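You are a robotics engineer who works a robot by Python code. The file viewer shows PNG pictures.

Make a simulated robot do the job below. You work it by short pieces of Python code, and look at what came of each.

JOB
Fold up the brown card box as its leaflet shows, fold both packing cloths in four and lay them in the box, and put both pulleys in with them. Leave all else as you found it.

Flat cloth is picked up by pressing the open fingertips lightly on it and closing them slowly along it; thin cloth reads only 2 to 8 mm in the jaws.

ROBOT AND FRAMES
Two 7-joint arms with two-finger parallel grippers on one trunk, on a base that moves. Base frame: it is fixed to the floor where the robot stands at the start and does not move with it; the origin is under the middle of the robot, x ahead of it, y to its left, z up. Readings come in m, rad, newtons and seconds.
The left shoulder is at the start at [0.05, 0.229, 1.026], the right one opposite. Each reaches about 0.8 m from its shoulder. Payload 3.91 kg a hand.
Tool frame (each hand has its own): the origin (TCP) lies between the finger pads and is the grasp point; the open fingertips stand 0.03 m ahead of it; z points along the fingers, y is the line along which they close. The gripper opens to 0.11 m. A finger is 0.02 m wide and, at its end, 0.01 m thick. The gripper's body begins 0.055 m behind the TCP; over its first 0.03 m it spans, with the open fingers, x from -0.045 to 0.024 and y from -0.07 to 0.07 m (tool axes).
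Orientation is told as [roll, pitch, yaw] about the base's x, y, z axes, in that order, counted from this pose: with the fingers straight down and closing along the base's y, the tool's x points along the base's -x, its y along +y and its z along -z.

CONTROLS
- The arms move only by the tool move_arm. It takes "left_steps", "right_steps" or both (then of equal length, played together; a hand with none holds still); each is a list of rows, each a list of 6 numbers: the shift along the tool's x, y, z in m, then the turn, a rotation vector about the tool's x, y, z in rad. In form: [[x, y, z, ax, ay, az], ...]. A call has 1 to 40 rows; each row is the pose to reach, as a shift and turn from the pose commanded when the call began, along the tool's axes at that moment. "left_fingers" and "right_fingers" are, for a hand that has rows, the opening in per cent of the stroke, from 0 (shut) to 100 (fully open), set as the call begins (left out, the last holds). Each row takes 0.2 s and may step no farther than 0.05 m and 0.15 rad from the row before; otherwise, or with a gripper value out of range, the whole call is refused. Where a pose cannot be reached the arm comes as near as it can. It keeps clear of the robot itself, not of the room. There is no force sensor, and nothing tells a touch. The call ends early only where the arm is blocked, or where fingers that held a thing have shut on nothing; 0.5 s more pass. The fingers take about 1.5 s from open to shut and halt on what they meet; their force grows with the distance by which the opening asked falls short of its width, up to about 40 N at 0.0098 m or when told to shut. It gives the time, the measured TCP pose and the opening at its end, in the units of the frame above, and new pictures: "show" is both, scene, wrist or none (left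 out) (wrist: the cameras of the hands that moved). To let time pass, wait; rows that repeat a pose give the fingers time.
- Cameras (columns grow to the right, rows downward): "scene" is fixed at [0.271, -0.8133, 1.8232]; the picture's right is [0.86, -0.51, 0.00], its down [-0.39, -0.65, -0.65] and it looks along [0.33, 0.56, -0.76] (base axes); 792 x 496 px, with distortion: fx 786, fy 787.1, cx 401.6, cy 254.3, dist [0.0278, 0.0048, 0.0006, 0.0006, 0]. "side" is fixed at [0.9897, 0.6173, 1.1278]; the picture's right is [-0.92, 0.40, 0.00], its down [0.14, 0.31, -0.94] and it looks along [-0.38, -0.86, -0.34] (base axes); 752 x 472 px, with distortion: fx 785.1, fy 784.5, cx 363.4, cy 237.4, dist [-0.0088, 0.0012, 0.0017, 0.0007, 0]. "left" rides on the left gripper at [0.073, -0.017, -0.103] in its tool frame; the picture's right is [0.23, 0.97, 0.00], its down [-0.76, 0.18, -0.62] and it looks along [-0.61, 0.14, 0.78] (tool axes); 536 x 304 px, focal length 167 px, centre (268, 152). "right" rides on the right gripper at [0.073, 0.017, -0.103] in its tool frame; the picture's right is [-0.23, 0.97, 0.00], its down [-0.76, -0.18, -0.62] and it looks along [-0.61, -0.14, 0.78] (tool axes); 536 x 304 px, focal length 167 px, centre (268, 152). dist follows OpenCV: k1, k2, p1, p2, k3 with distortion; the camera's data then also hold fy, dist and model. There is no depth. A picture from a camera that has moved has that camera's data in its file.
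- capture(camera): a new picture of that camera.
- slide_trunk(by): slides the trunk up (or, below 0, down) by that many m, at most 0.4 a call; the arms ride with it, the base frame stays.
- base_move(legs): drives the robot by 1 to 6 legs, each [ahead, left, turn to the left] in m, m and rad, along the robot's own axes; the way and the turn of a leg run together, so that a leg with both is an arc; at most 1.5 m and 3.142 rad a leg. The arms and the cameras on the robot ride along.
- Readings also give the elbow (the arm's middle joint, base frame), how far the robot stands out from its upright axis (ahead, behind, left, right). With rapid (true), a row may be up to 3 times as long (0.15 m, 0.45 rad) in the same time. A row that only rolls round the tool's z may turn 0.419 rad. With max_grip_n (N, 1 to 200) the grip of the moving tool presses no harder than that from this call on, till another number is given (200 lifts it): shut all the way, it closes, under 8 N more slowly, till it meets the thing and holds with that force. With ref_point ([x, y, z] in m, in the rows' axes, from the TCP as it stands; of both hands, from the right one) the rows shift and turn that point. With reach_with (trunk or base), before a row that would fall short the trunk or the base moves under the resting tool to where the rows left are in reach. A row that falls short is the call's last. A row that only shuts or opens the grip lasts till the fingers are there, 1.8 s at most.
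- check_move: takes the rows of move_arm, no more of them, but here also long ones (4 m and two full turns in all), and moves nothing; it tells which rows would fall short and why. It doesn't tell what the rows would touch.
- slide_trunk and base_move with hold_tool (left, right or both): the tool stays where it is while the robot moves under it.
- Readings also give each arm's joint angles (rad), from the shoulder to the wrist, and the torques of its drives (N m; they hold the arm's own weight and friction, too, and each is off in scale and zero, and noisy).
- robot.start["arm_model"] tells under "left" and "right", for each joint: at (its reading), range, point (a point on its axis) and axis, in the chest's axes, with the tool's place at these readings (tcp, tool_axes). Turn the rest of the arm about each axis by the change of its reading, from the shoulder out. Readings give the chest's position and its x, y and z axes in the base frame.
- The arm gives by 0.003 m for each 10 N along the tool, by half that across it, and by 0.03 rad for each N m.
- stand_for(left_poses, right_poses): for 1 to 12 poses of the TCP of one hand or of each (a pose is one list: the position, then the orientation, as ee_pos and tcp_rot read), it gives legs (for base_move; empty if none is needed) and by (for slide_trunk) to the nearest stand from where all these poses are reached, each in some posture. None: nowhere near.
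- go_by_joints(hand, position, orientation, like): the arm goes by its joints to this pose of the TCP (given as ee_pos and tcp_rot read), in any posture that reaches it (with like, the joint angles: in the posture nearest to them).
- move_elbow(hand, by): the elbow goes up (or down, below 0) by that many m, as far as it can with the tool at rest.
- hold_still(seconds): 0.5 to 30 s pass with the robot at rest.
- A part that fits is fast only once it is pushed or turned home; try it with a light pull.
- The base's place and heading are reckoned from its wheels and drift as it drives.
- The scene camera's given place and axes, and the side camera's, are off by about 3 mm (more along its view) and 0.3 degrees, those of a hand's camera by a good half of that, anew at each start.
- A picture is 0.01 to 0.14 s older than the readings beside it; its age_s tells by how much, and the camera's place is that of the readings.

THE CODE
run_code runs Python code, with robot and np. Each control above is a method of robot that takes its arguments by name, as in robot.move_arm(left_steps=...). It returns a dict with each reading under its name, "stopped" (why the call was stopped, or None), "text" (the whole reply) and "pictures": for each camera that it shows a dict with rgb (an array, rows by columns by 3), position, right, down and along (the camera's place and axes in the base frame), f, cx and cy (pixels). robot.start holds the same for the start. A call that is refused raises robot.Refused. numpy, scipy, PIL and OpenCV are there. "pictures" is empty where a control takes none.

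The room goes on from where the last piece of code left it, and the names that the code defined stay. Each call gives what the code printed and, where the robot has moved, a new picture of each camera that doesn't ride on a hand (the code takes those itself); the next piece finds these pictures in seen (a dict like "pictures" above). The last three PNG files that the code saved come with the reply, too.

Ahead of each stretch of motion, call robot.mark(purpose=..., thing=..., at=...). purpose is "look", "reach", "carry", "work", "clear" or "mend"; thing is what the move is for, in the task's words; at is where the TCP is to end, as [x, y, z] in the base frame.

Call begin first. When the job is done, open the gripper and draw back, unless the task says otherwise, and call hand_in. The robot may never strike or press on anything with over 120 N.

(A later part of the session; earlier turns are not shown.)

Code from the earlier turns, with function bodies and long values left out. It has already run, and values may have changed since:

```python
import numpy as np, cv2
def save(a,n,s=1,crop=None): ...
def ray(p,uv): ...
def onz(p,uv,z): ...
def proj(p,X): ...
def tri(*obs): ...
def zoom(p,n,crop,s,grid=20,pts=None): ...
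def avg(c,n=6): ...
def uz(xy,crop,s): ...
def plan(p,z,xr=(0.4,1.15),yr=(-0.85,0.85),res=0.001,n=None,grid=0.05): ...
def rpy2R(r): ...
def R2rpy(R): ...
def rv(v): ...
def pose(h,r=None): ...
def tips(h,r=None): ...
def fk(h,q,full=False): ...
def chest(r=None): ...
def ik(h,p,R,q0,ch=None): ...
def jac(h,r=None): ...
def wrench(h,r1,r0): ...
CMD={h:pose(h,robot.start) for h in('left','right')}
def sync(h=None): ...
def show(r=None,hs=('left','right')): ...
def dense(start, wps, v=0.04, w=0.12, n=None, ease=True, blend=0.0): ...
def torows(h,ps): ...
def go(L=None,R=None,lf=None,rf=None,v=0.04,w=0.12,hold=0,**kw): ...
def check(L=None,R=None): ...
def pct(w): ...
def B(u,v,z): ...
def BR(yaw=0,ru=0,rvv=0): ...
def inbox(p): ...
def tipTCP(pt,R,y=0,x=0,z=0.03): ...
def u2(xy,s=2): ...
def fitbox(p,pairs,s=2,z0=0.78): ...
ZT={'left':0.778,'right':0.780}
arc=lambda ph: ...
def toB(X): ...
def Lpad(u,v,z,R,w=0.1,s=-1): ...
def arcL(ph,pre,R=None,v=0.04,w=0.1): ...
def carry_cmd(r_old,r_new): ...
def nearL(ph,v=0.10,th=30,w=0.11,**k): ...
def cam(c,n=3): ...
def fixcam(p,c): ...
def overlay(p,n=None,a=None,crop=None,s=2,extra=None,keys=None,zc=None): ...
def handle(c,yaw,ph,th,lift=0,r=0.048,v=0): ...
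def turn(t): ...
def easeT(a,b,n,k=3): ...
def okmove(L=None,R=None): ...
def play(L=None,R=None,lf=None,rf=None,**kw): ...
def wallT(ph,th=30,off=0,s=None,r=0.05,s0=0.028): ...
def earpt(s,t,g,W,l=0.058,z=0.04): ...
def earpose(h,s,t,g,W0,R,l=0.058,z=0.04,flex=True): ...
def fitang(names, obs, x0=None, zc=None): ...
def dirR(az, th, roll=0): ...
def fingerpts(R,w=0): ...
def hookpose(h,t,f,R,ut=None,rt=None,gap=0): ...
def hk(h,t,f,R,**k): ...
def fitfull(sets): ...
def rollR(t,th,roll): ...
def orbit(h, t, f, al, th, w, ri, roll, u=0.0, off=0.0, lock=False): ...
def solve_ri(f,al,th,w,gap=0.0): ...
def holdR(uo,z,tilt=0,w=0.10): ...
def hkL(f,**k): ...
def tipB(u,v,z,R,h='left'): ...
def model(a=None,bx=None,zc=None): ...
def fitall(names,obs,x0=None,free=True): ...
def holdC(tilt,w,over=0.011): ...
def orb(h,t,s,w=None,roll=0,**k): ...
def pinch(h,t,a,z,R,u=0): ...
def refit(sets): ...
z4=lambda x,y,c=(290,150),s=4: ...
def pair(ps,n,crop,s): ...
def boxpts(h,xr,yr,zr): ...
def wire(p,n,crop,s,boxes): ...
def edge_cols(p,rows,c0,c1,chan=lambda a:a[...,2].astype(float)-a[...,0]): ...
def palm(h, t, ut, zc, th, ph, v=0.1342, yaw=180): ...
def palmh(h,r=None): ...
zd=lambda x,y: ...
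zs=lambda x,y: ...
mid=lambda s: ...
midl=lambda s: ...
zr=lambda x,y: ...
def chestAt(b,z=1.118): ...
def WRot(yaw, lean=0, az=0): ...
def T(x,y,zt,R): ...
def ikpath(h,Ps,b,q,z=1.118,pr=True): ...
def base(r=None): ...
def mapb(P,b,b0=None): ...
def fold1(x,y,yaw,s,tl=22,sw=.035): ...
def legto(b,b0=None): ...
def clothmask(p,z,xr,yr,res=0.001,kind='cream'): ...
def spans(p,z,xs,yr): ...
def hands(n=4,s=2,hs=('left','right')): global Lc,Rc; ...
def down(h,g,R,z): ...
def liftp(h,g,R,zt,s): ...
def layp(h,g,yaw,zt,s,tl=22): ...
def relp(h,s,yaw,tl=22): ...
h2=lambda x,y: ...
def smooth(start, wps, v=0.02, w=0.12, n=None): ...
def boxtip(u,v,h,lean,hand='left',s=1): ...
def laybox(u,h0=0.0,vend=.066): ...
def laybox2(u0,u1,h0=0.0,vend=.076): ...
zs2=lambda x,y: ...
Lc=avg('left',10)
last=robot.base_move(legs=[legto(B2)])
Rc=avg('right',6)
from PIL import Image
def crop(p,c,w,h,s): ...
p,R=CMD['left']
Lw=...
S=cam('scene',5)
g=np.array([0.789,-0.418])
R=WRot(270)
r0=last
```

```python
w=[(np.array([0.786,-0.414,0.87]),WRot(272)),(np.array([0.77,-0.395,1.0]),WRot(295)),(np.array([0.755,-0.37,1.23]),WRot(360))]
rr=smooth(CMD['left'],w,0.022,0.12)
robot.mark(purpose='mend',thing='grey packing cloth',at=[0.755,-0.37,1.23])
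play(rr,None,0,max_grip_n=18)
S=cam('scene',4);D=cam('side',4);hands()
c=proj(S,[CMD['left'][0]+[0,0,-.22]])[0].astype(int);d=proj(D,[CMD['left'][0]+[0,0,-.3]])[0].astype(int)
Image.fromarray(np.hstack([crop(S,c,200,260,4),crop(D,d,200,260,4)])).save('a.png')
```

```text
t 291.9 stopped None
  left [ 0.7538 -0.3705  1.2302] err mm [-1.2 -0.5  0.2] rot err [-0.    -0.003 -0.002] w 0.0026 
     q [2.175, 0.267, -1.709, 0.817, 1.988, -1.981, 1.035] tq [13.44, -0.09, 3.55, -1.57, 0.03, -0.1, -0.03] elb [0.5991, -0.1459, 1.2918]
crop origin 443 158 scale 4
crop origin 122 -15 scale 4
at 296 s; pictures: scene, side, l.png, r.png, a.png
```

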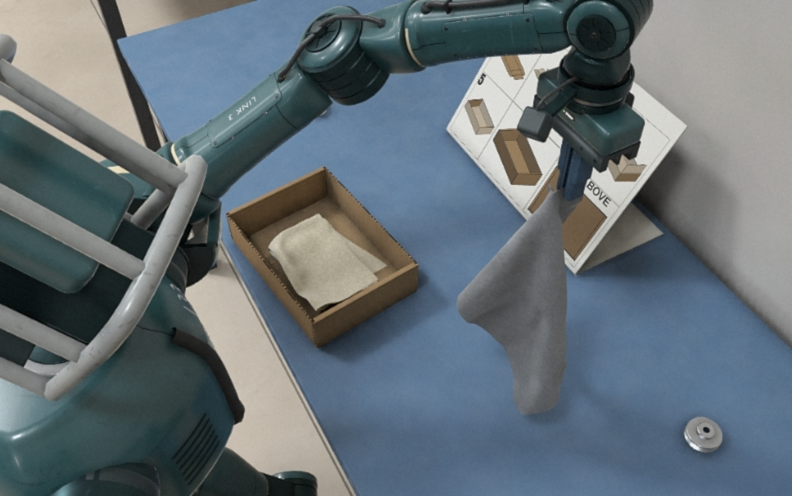

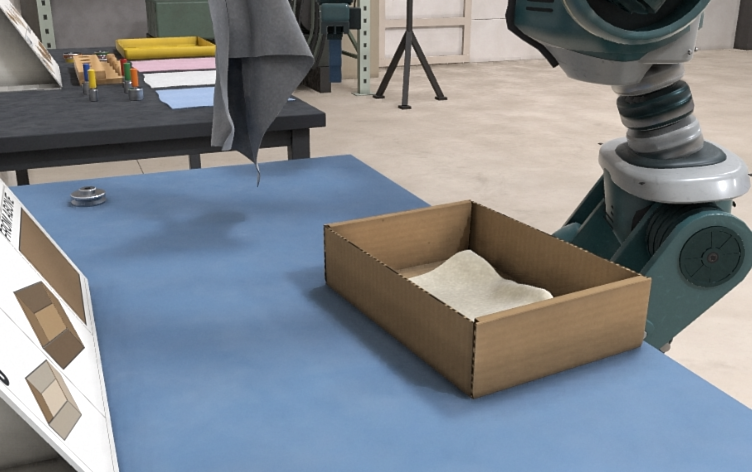

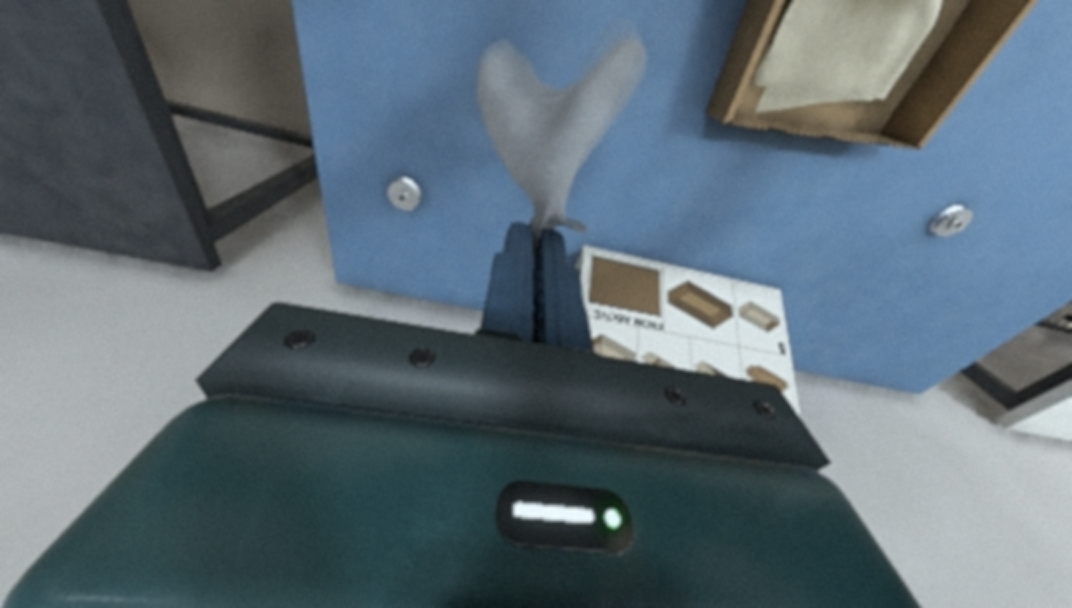

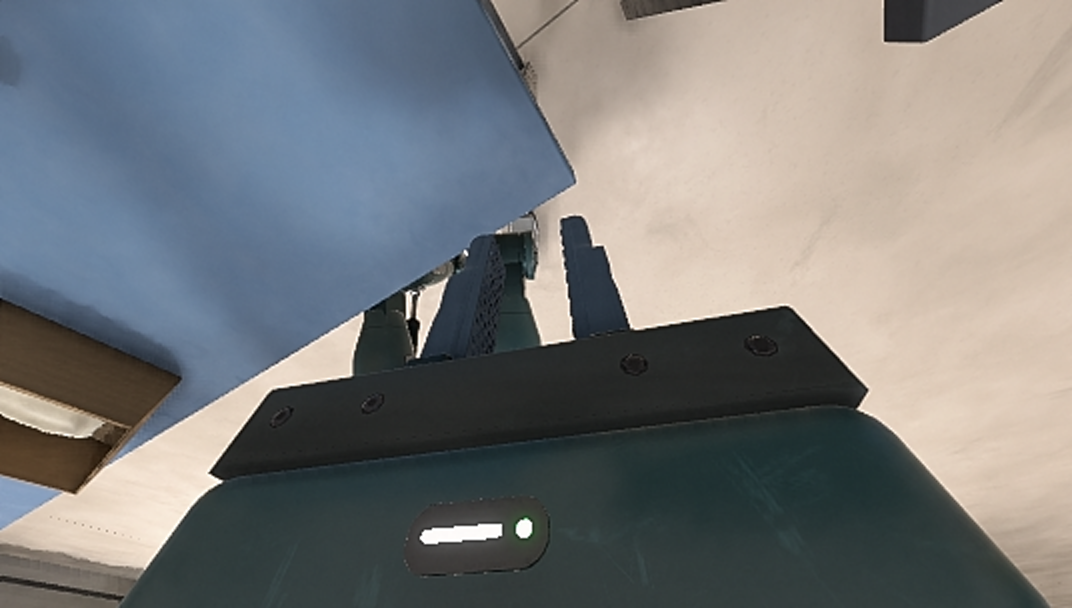

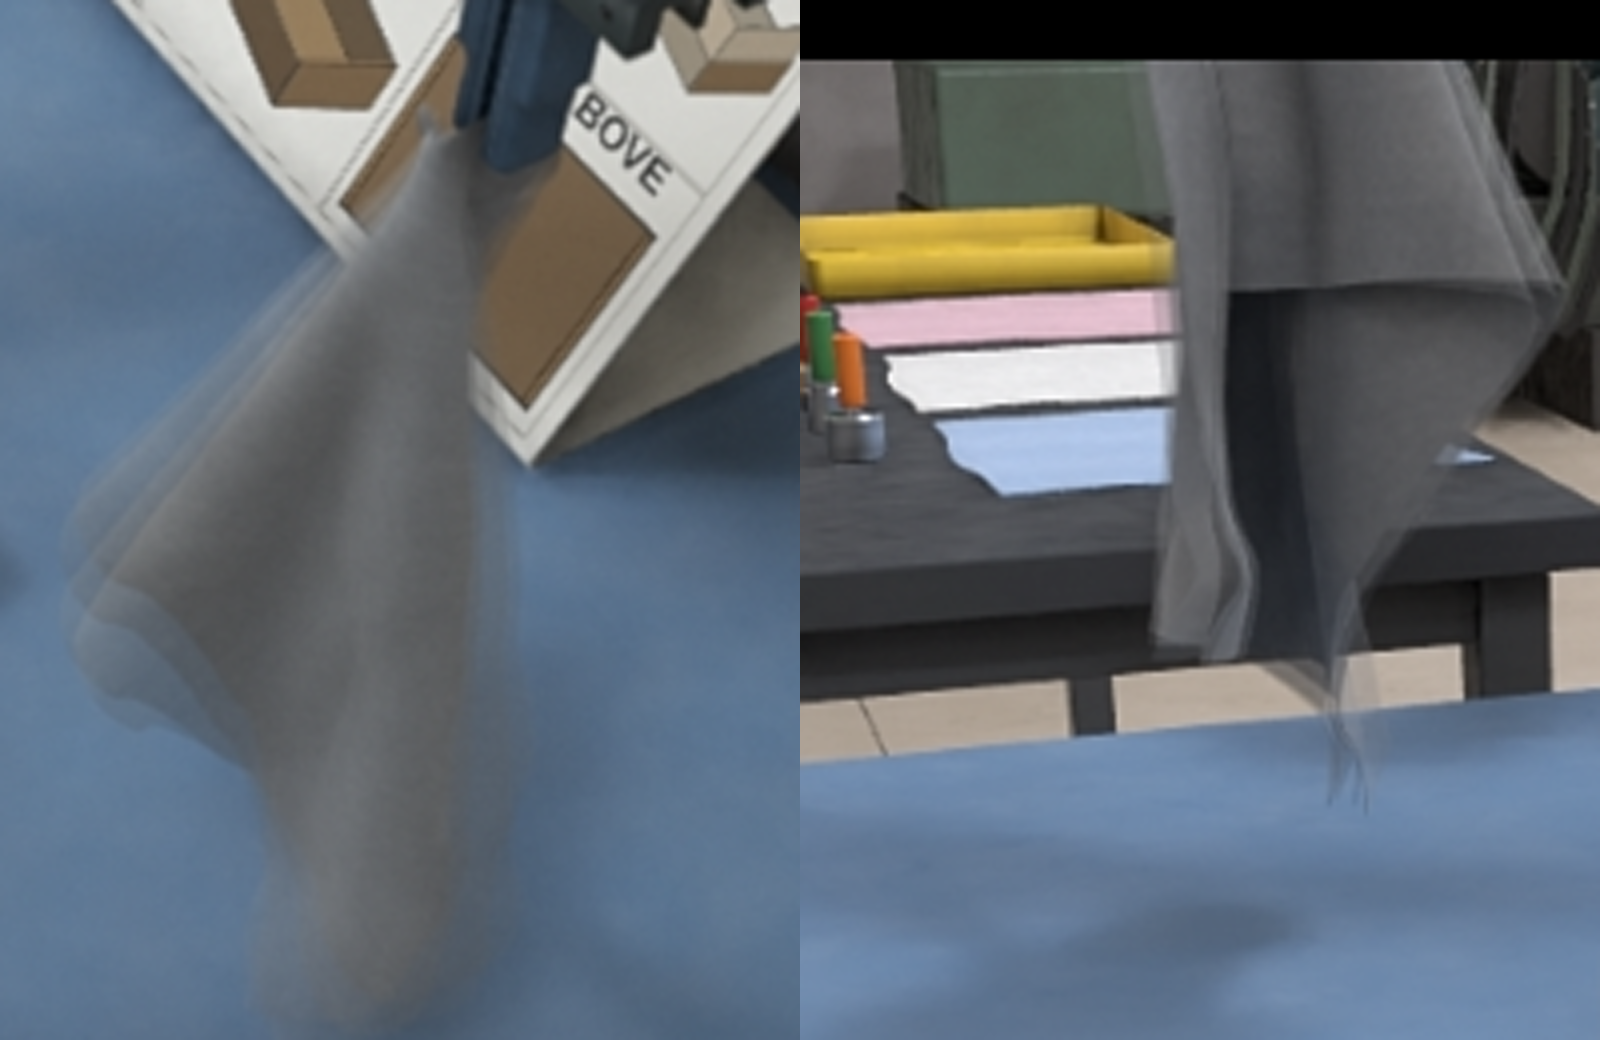

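```python
S=cam('scene',2);D=cam('side',2);hands(2,hs=('left',))
Image.fromarray(np.hstack([crop(S,c,200,260,4),crop(D,d,200,260,4)])).save('a.png')
```

```text
crop origin 443 158 scale 4
crop origin 122 -15 scale 4
at 296 s; pictures: l.png, a.png
```

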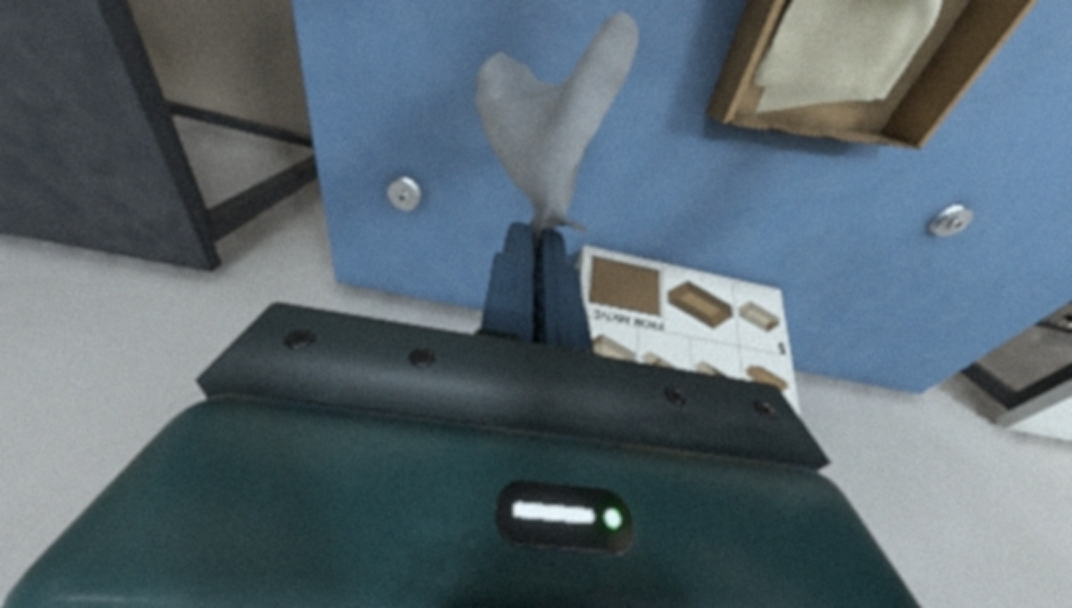

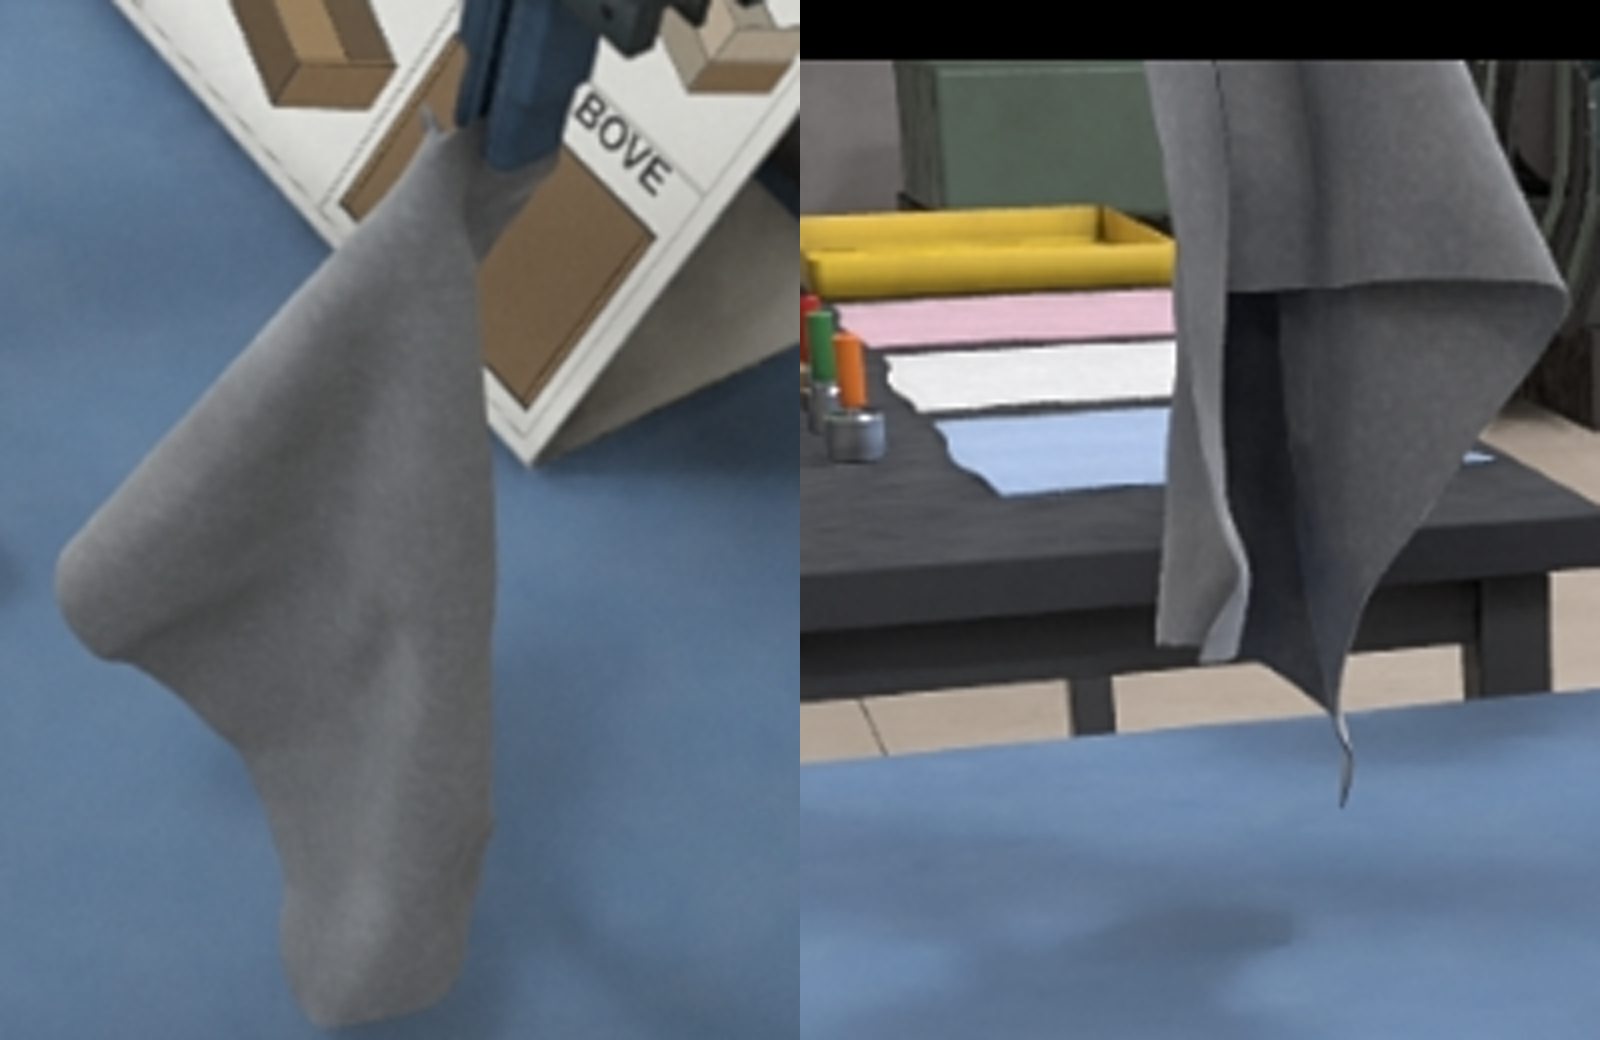

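```python
zt=ZT['left']
a1=T(0.70,-0.55,zt+0.42,WRot(225,20,125))
r1=dense(CMD['left'],[a1],0.02,0.12)
wp2=[T(x,y,zt+h,WRot(225,l,az)) for x,y,h,l,az in [(.695,-.52,.37,19,122),(.675,-.42,.28,17,115),(.65,-.31,.20,14,108),(.635,-.23,.15,12,105)]]
r2=smooth(r1[-1],wp2,0.022,0.1)
print(len(r1),len(r2),okmove(r1,None),okmove(r1[1::2]+[r1[-1]]+r2,None))
ikpath('left',[r1[len(r1)//2],r1[-1]]+wp2,base(),np.array(last['left_joint angles']))
```

```text
24 24 (True, 'every row is in reach') (True, 'every row is in reach')
  left [ 0.722 -0.464  1.228] [ 2.16  0.1  -1.62  0.85  1.85 -1.8  -0.07] err 0.0 0.0 margin j6 0.20
  left [ 0.694 -0.542  1.226] [ 2.11 -0.02 -1.52  0.76  1.82 -1.65 -1.07] err 0.0 0.0 margin j6 0.36
  left [ 0.69  -0.512  1.176] [ 2.04  0.17 -1.53  1.12  1.81 -1.57 -0.92] err 0.0 0.0 margin j6 0.44
  left [ 0.671 -0.412  1.087] [ 1.94  0.57 -1.58  1.69  1.78 -1.45 -0.76] err 0.0 0.0 margin j6 0.55
  left [ 0.648 -0.303  1.007] [ 1.86  0.93 -1.65  2.08  1.71 -1.39 -0.76] err 0.0 0.0 margin j4 0.43
  left [ 0.633 -0.224  0.957] [ 1.79  1.21 -1.72  2.26  1.63 -1.36 -0.87] err 0.0 0.0 margin j4 0.25
at 296 s; pictures: scene, side
```

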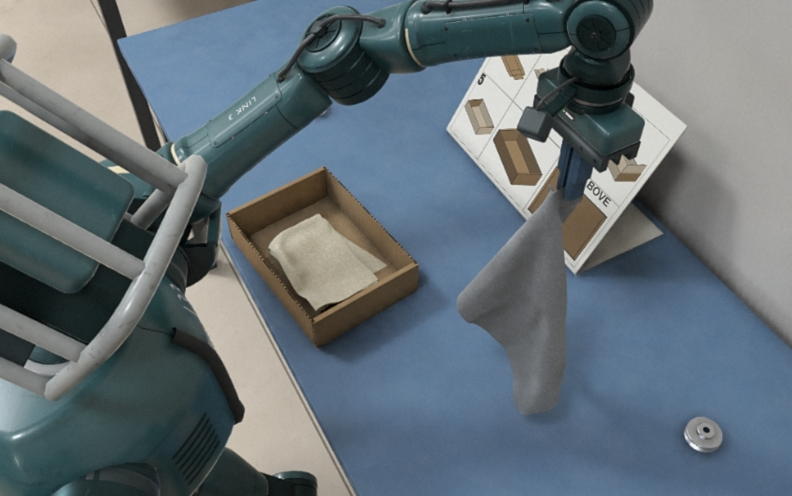

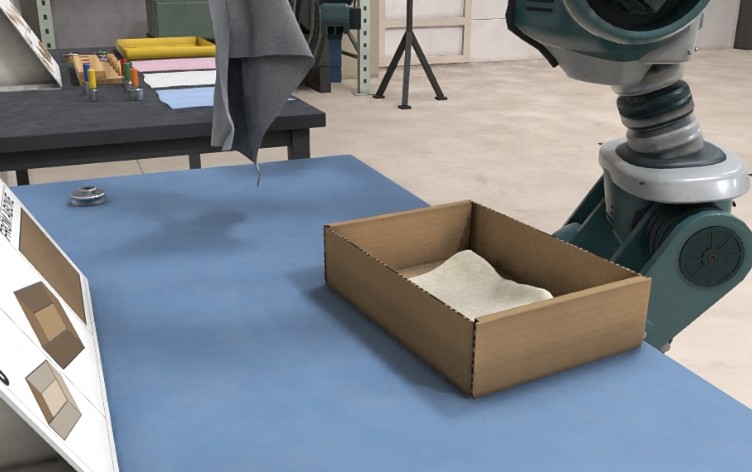

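```python
robot.mark(purpose='mend',thing='grey packing cloth',at=[float(x) for x in r2[-1][0]])
play(r1,None)
import time; time.sleep(2.5)
S=cam('scene',1);D=cam('side',1);hands(1)
c=proj(S,[CMD['left'][0]+[0,0,-.22]])[0].astype(int);d=proj(D,[CMD['left'][0]+[0,0,-.3]])[0].astype(int)
Image.fromarray(np.hstack([crop(S,c,200,260,4),crop(D,d,200,260,4)])).save('a.png')
```

```text
t 301.6 stopped None
  left [ 0.6938 -0.542   1.2258] err mm [-0.3 -0.4 -0.4] rot err [ 0.001 -0.001 -0.   ] w 0.0026 
     q [2.094, 0.0, -1.485, 0.817, 1.785, -1.653, -1.037] tq [14.08, 2.92, 3.66, -0.96, -0.2, 0.47, 0.03] elb [0.5781, -0.2272, 1.2801]
crop origin 492 282 scale 4
crop origin 134 -36 scale 4
at 303 s; pictures: scene, side, l.png, r.png, a.png
```

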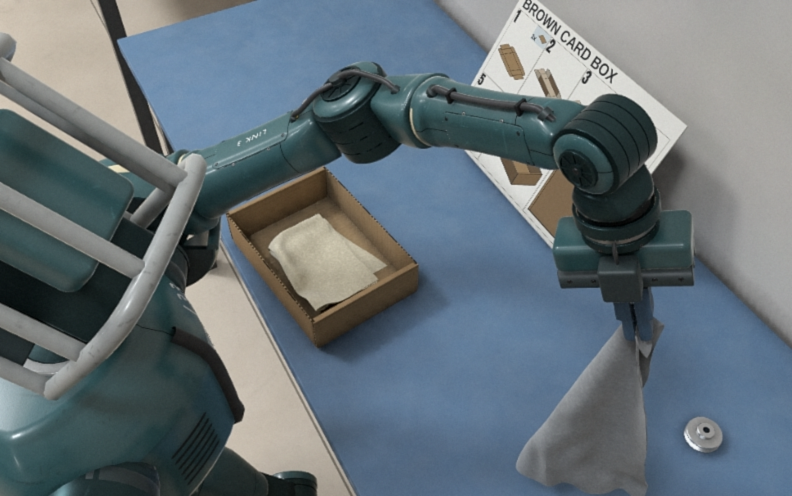

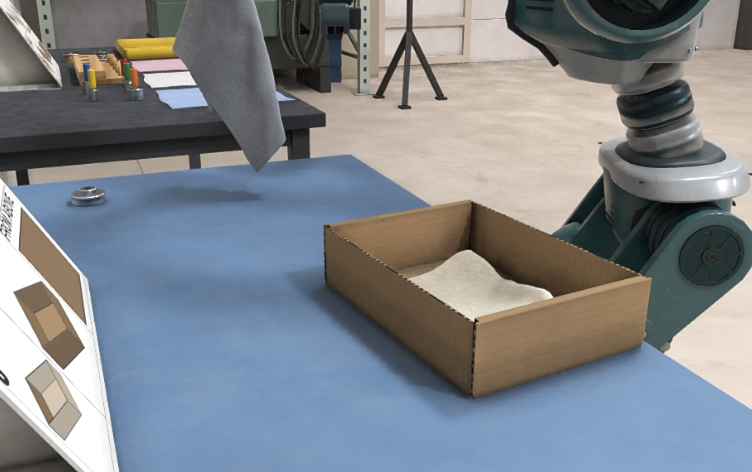

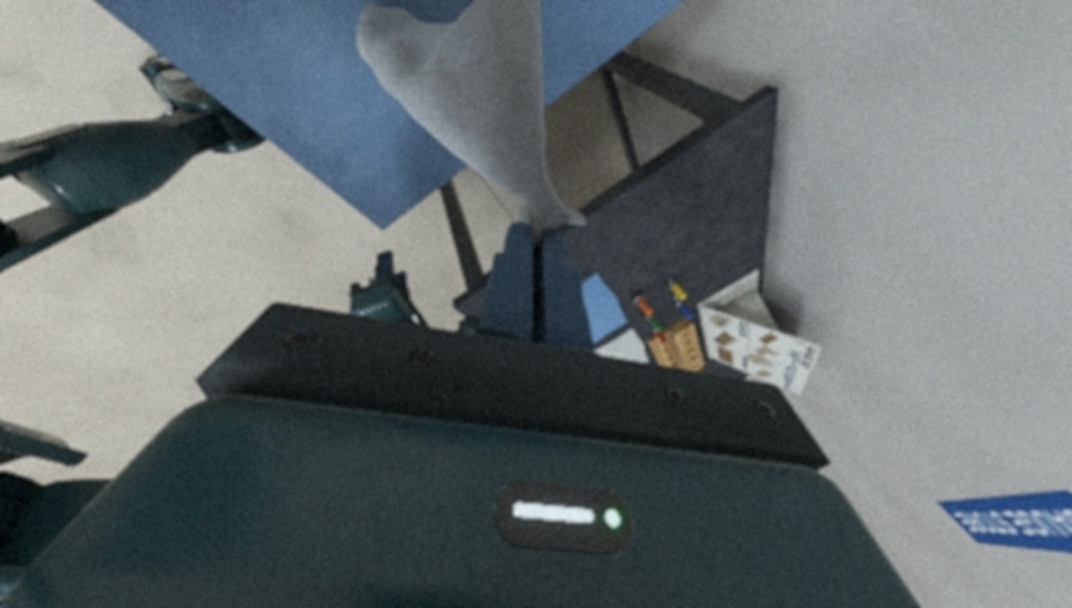

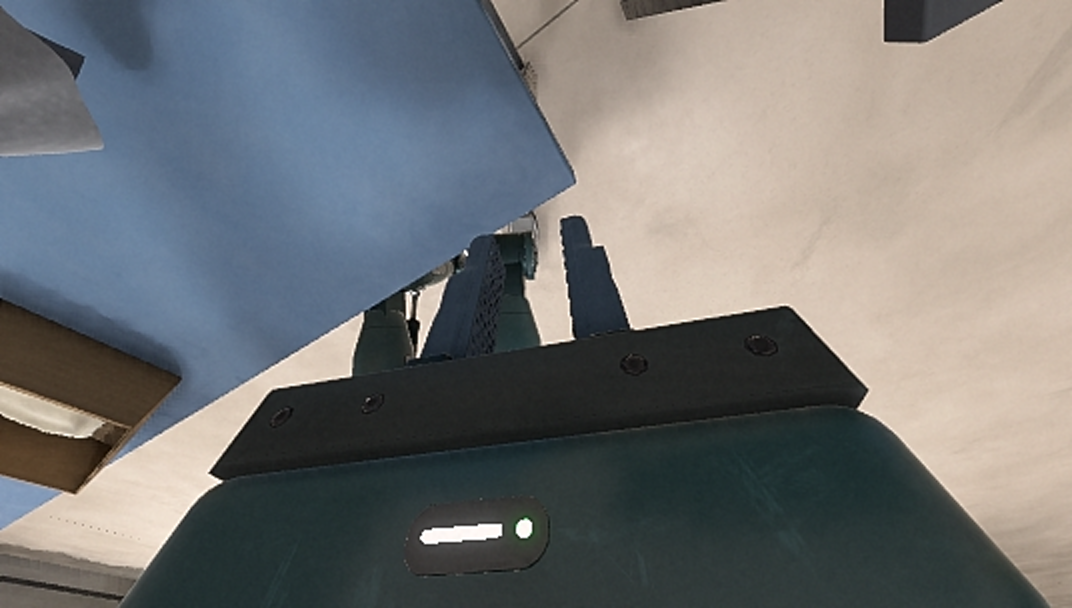

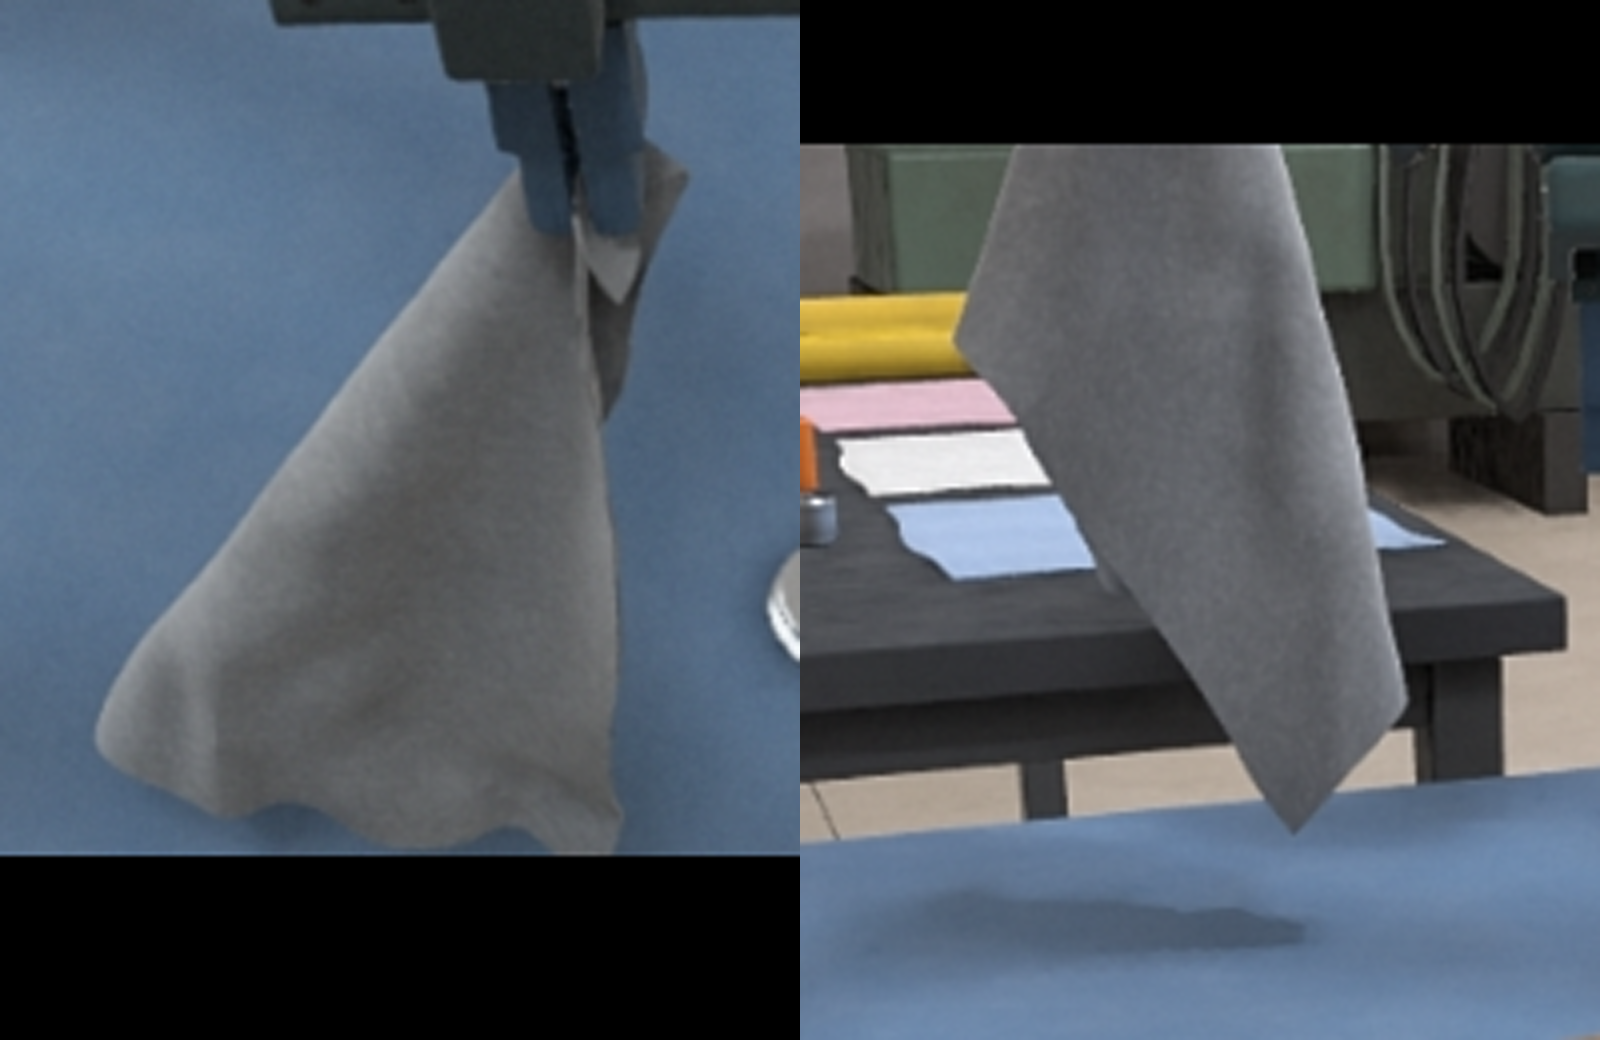

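```python
S=cam('scene',1);D=cam('side',1);hands(2)
Image.fromarray(np.hstack([crop(S,c,200,260,4),crop(D,d,200,260,4)])).save('a.png')
tip=CMD['left'][0]+CMD['left'][1][:,2]*.03
def onsphere(p,uv,c0,r):
    o,v=ray(p,uv);b=v@(c0-o);dd=b*b-((c0-o)@(c0-o)-r*r)
    return [np.round(o+v*(b+s*np.sqrt(dd)),3) for s in(-1,1)] if dd>0 else ('miss',np.linalg.norm(o+v*b-c0).round(3),np.round(o+v*b,3))
print(tip)
for nm,(x,y),rs in [('left tip',(955,342),(.24,.255,.27)),('low',(1295,832),(.40,.41,.42)),('right',(1408,705),(.37,.38,.39))]:
    for r in rs: print(nm,r,onsphere(D,(134+(x-800)/4-.4,-36+y/4-.4),tip,r))
print(tri((D,(134+(1295-800)/4-.4,-36+832/4-.4)),(Rc,h2(84,57))))
```

```text
crop origin 492 282 scale 4
crop origin 134 -36 scale 4
[ 0.7   -0.55   1.198]
left tip 0.24 [array([ 0.8  , -0.442,  1.009]), array([ 0.763, -0.645,  0.987])]
left tip 0.255 [array([ 0.805, -0.411,  1.012]), array([ 0.758, -0.675,  0.983])]
left tip 0.27 [array([ 0.81 , -0.385,  1.015]), array([ 0.753, -0.701,  0.981])]
low 0.4 [array([ 0.721, -0.339,  0.859]), array([ 0.661, -0.554,  0.8  ])]
low 0.41 [array([ 0.73 , -0.31 ,  0.867]), array([ 0.653, -0.582,  0.792])]
low 0.42 [array([ 0.736, -0.286,  0.874]), array([ 0.646, -0.607,  0.785])]
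right 0.37 [array([ 0.684, -0.333,  0.899]), array([ 0.605, -0.577,  0.841])]
right 0.38 [array([ 0.691, -0.309,  0.904]), array([ 0.597, -0.601,  0.836])]
right 0.39 [array([ 0.698, -0.288,  0.909]), array([ 0.59 , -0.622,  0.831])]
(array([ 0.68307577, -0.49442412,  0.81786357]), [0.005262301129975907, 0.0052623011299757745])
at 303 s; pictures: l.png, r.png, a.png
```

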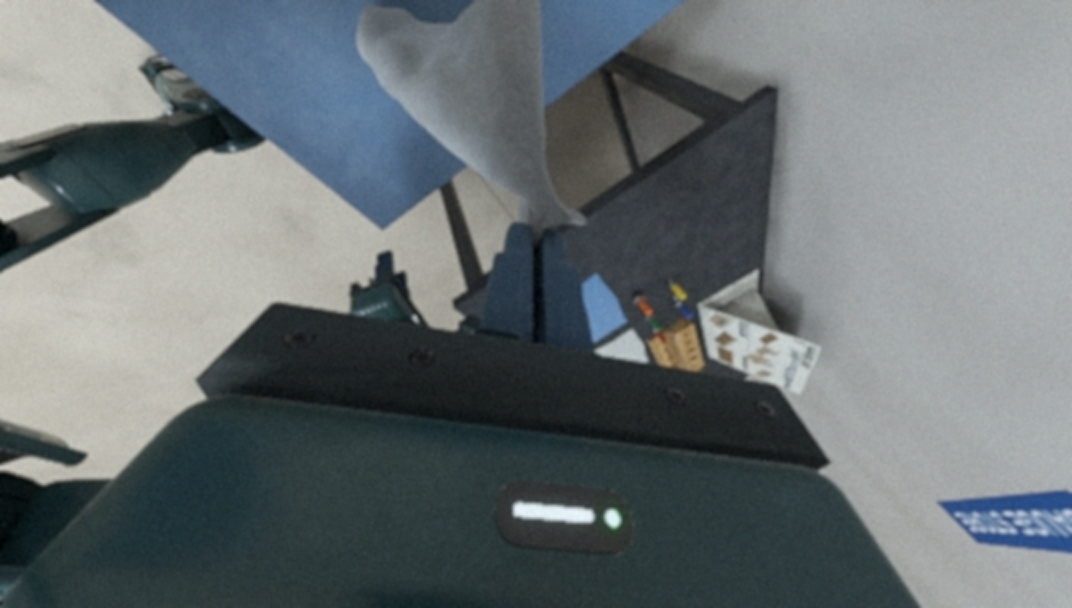

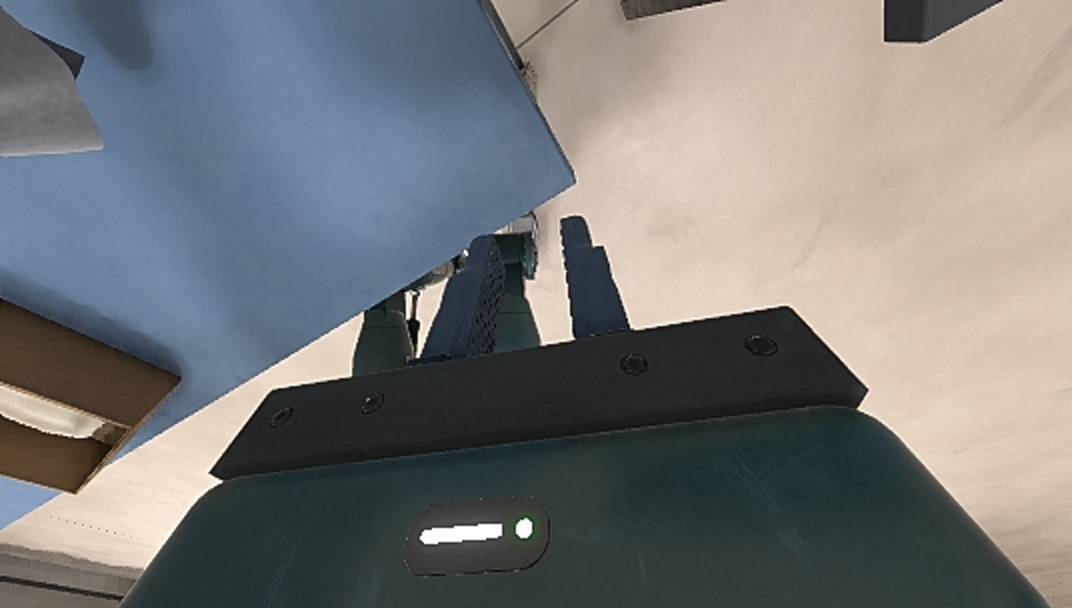

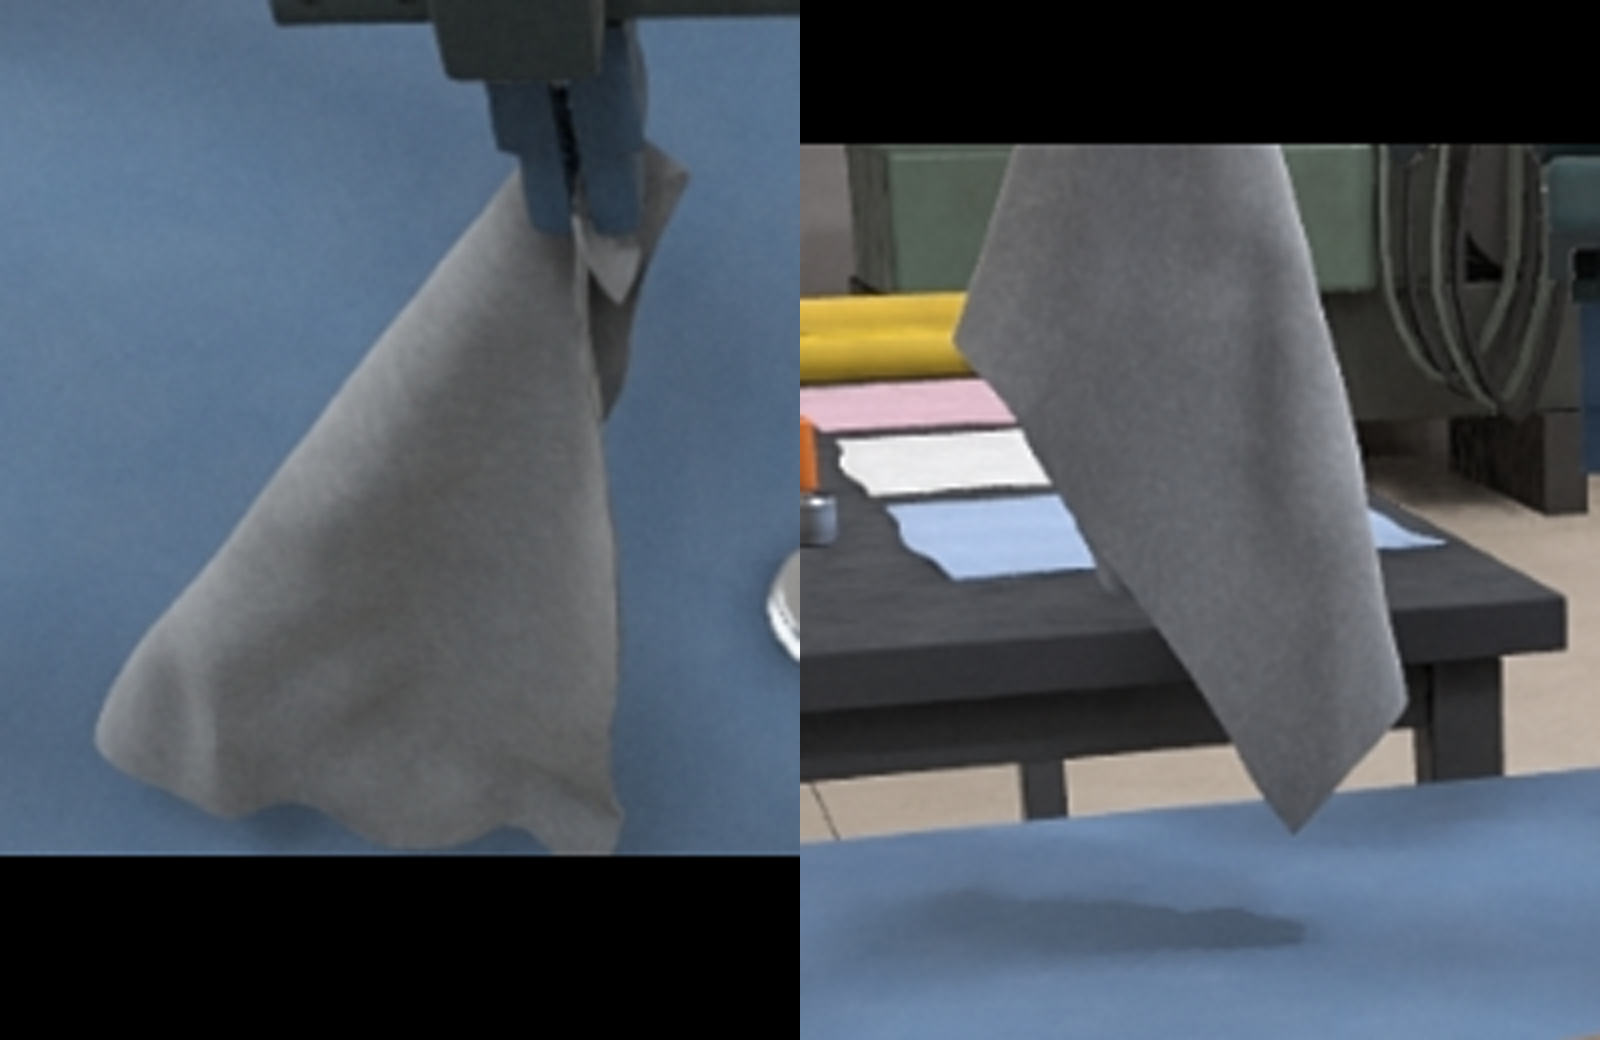

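```python
sz=lambda x,y:(492+x/4-.4,282+y/4-.4);dz=lambda x,y:(134+(x-800)/4-.4,-36+y/4-.4)
Sp={'lobeB':sz(97,742),'s2':sz(225,818),'s3':sz(620,815),'s4':sz(600,865)}
Dp={'A':dz(955,342),'low':dz(1295,832),'right':dz(1408,705),'peek':dz(1112,592)}
Rp_={'light':h2(103,148),'dark':h2(84,57),'r3':h2(75,78)}
Lp_={'l1':h2(360,30),'l2':h2(372,5),'l3':h2(450,22)}
import itertools
V=[(S,Sp),(D,Dp),(Rc,Rp_),(Lc,Lp_)]
for (ca,A),(cb,Bq) in itertools.combinations(V,2):
    for k,a in A.items():
        for j,b in Bq.items():
            X,e=tri((ca,a),(cb,b));dd=np.linalg.norm(X-tip)
            if max(e)<.008 and .2<dd<.44: print(k,j,X.round(3),'rel',(X-tip).round(3),'d',dd.round(3),np.round(e[0],4))
```

```text
lobeB right [ 0.631 -0.502  0.86 ] rel [-0.069  0.048 -0.338] d 0.348 0.0021
s2 low [ 0.671 -0.528  0.808] rel [-0.029  0.022 -0.39 ] d 0.392 0.0027
s4 peek [ 0.721 -0.621  0.892] rel [ 0.021 -0.071 -0.306] d 0.315 0.008
lobeB light [ 0.635 -0.505  0.869] rel [-0.065  0.045 -0.329] d 0.338 0.0046
s2 light [ 0.622 -0.561  0.921] rel [-0.078 -0.011 -0.277] d 0.288 0.0061
s2 dark [ 0.651 -0.549  0.875] rel [-0.049  0.001 -0.323] d 0.326 0.0041
s2 r3 [ 0.643 -0.553  0.892] rel [-0.057 -0.003 -0.306] d 0.311 0.0024
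lobeB l1 [ 0.654 -0.486  0.807] rel [-0.046  0.064 -0.391] d 0.399 0.0012
low dark [ 0.683 -0.494  0.818] rel [-0.017  0.056 -0.38 ] d 0.385 0.0053
low r3 [ 0.684 -0.481  0.821] rel [-0.016  0.069 -0.377] d 0.384 0.0022
right light [ 0.638 -0.494  0.862] rel [-0.062  0.056 -0.336] d 0.346 0.0058
low l2 [ 0.682 -0.479  0.821] rel [-0.018  0.071 -0.377] d 0.385 0.0
peek l3 [ 0.736 -0.518  0.908] rel [ 0.036  0.032 -0.29 ] d 0.294 0.0002
light l1 [ 0.655 -0.482  0.848] rel [-0.045  0.068 -0.35 ] d 0.36 0.0054
dark l2 [ 0.688 -0.483  0.81 ] rel [-0.012  0.067 -0.388] d 0.394 0.0071
r3 l2 [ 0.684 -0.48   0.821] rel [-0.016  0.07  -0.377] d 0.384 0.0023
at 303 s; pictures: none, as the robot has not moved
```

```python
a1=T(0.715,-0.555,zt+0.405,WRot(172,20,125))
r1=dense(CMD['left'],[a1],0.02,0.11)
wp2=[T(x,y,zt+h,WRot(170,l,az)) for x,y,h,l,az in [(.708,-.525,.365,19,122),(.683,-.42,.27,16,115),(.657,-.31,.18,11,108),(.637,-.215,.12,6,105)]]
r2=smooth(r1[-1],wp2,0.022,0.1)
print(len(r1),len(r2))
robot.mark(purpose='mend',thing='grey packing cloth',at=[float(x) for x in r2[-1][0]])
play(r1+r2,None)
S=cam('scene',2);D=cam('side',2);hands(2)
plan(S,0.782,(0.45,0.95),(-0.68,-0.15),0.0006,'a.png')
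```

```text
11 25
t 310.6 stopped None
  left [ 0.6358 -0.212   0.9285] err mm [-0.4 -0.   0.7] rot err [-0.005 -0.002  0.005] w 0.0026 
     q [1.642, 1.201, -1.67, 2.241, 1.552, -1.422, -1.831] tq [7.29, -0.35, 5.25, 0.5, -0.09, 0.13, 0.0] elb [0.5831, 0.1052, 1.13]
at 311 s; pictures: scene, side, l.png, r.png, a.png
```

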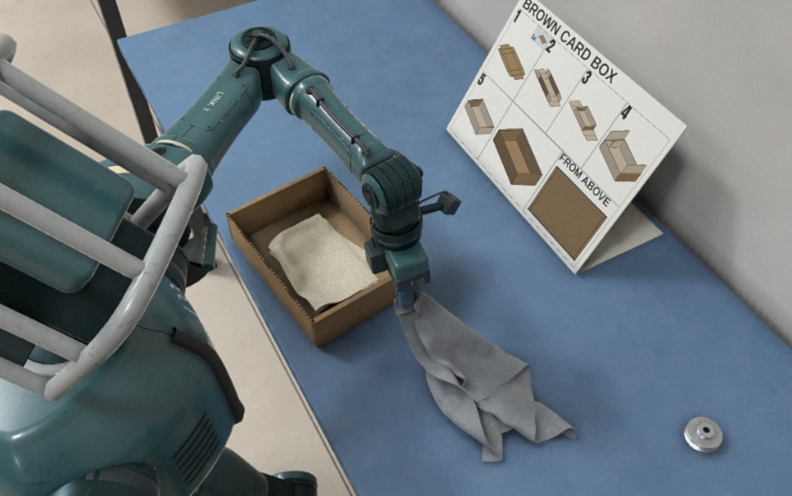

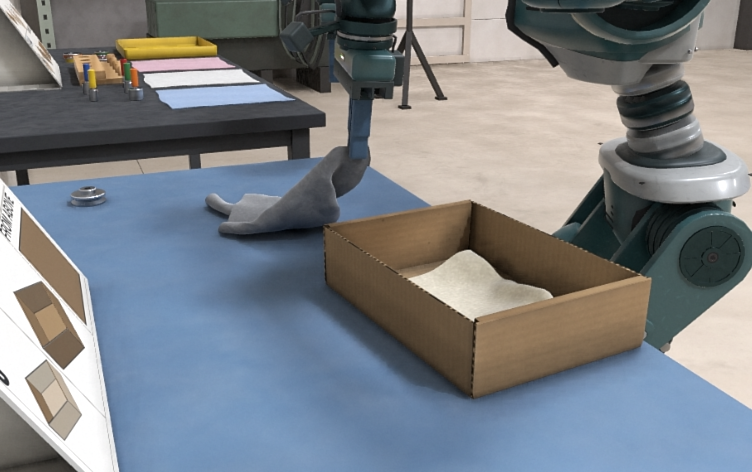

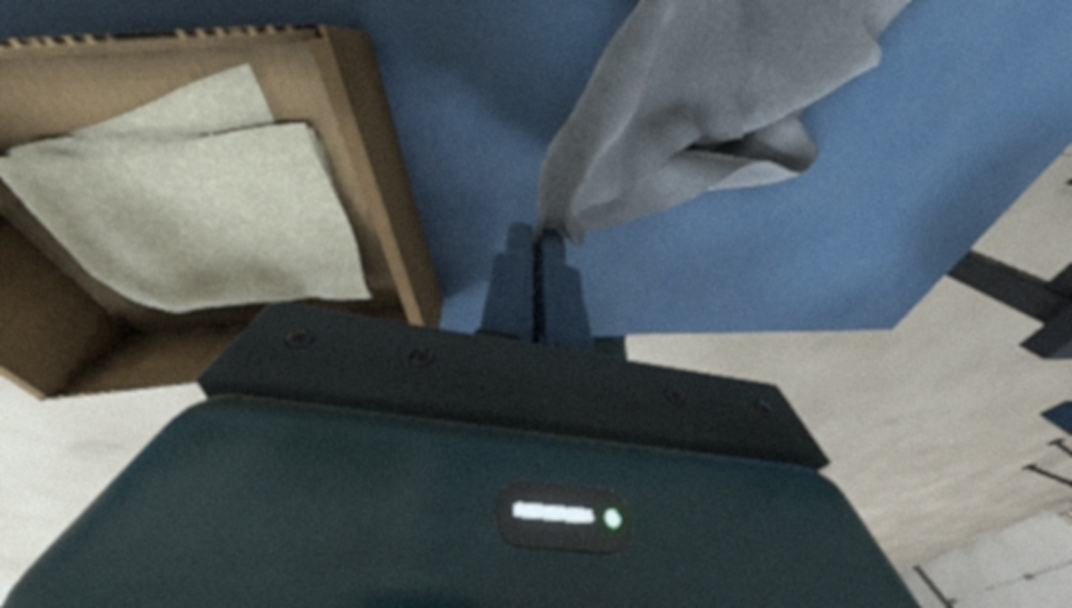

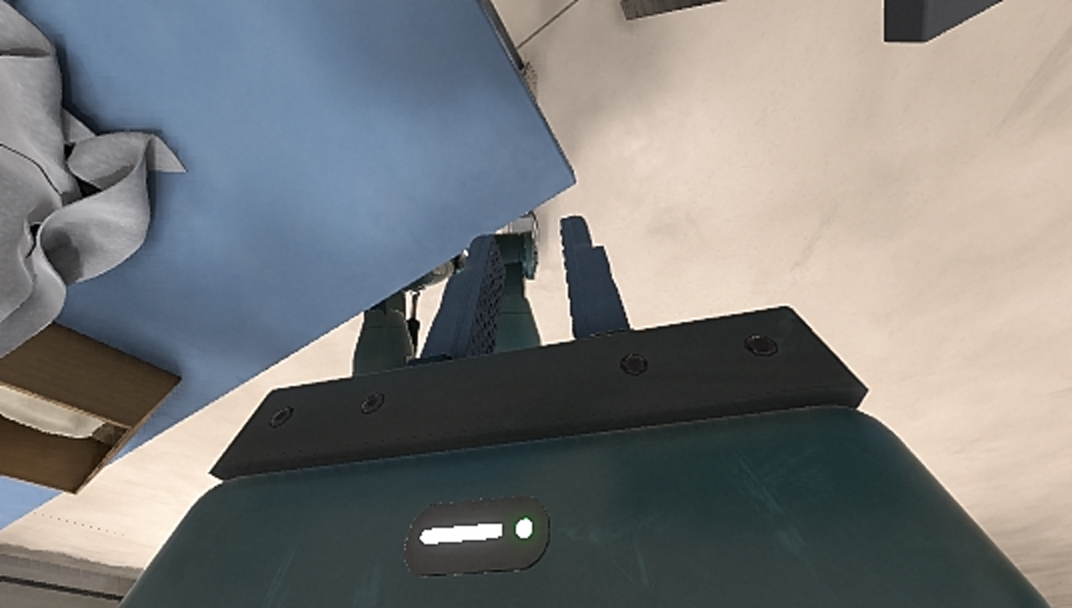

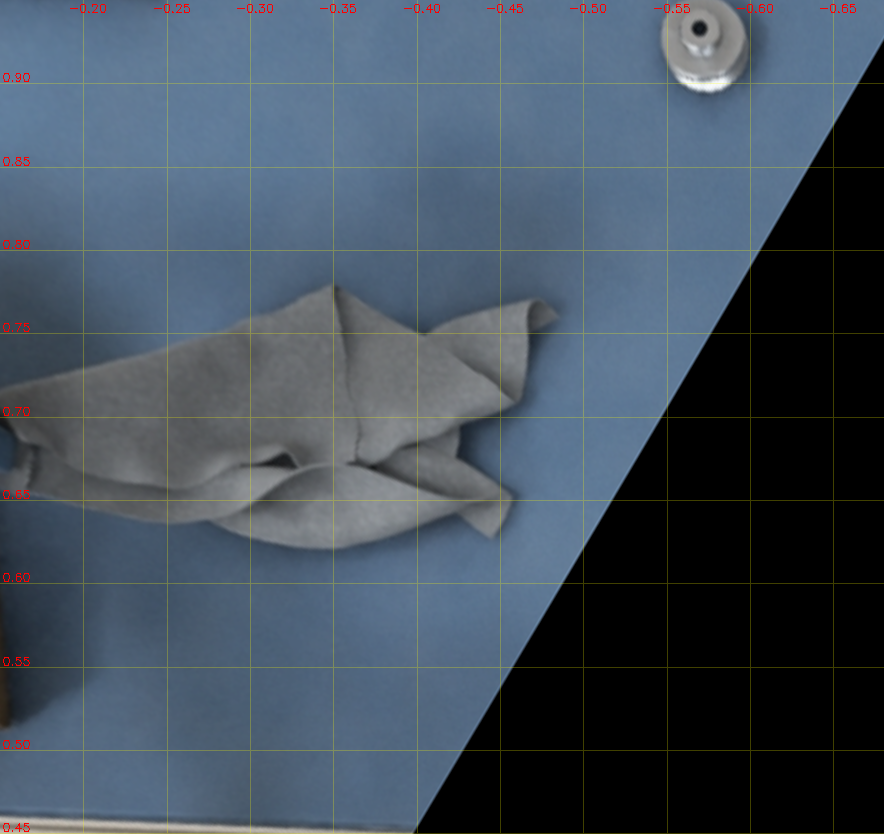

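```python
S=cam('scene',8);D=cam('side',8);hands(8)
zoom(S,'a.png',(390,280,590,475),6); zoom(Rc,'b.png',(0,0,120,190),6); zoom(D,'c.png',(190,130,390,250),6)
```

```text
at 311 s; pictures: a.png, b.png, c.png
```

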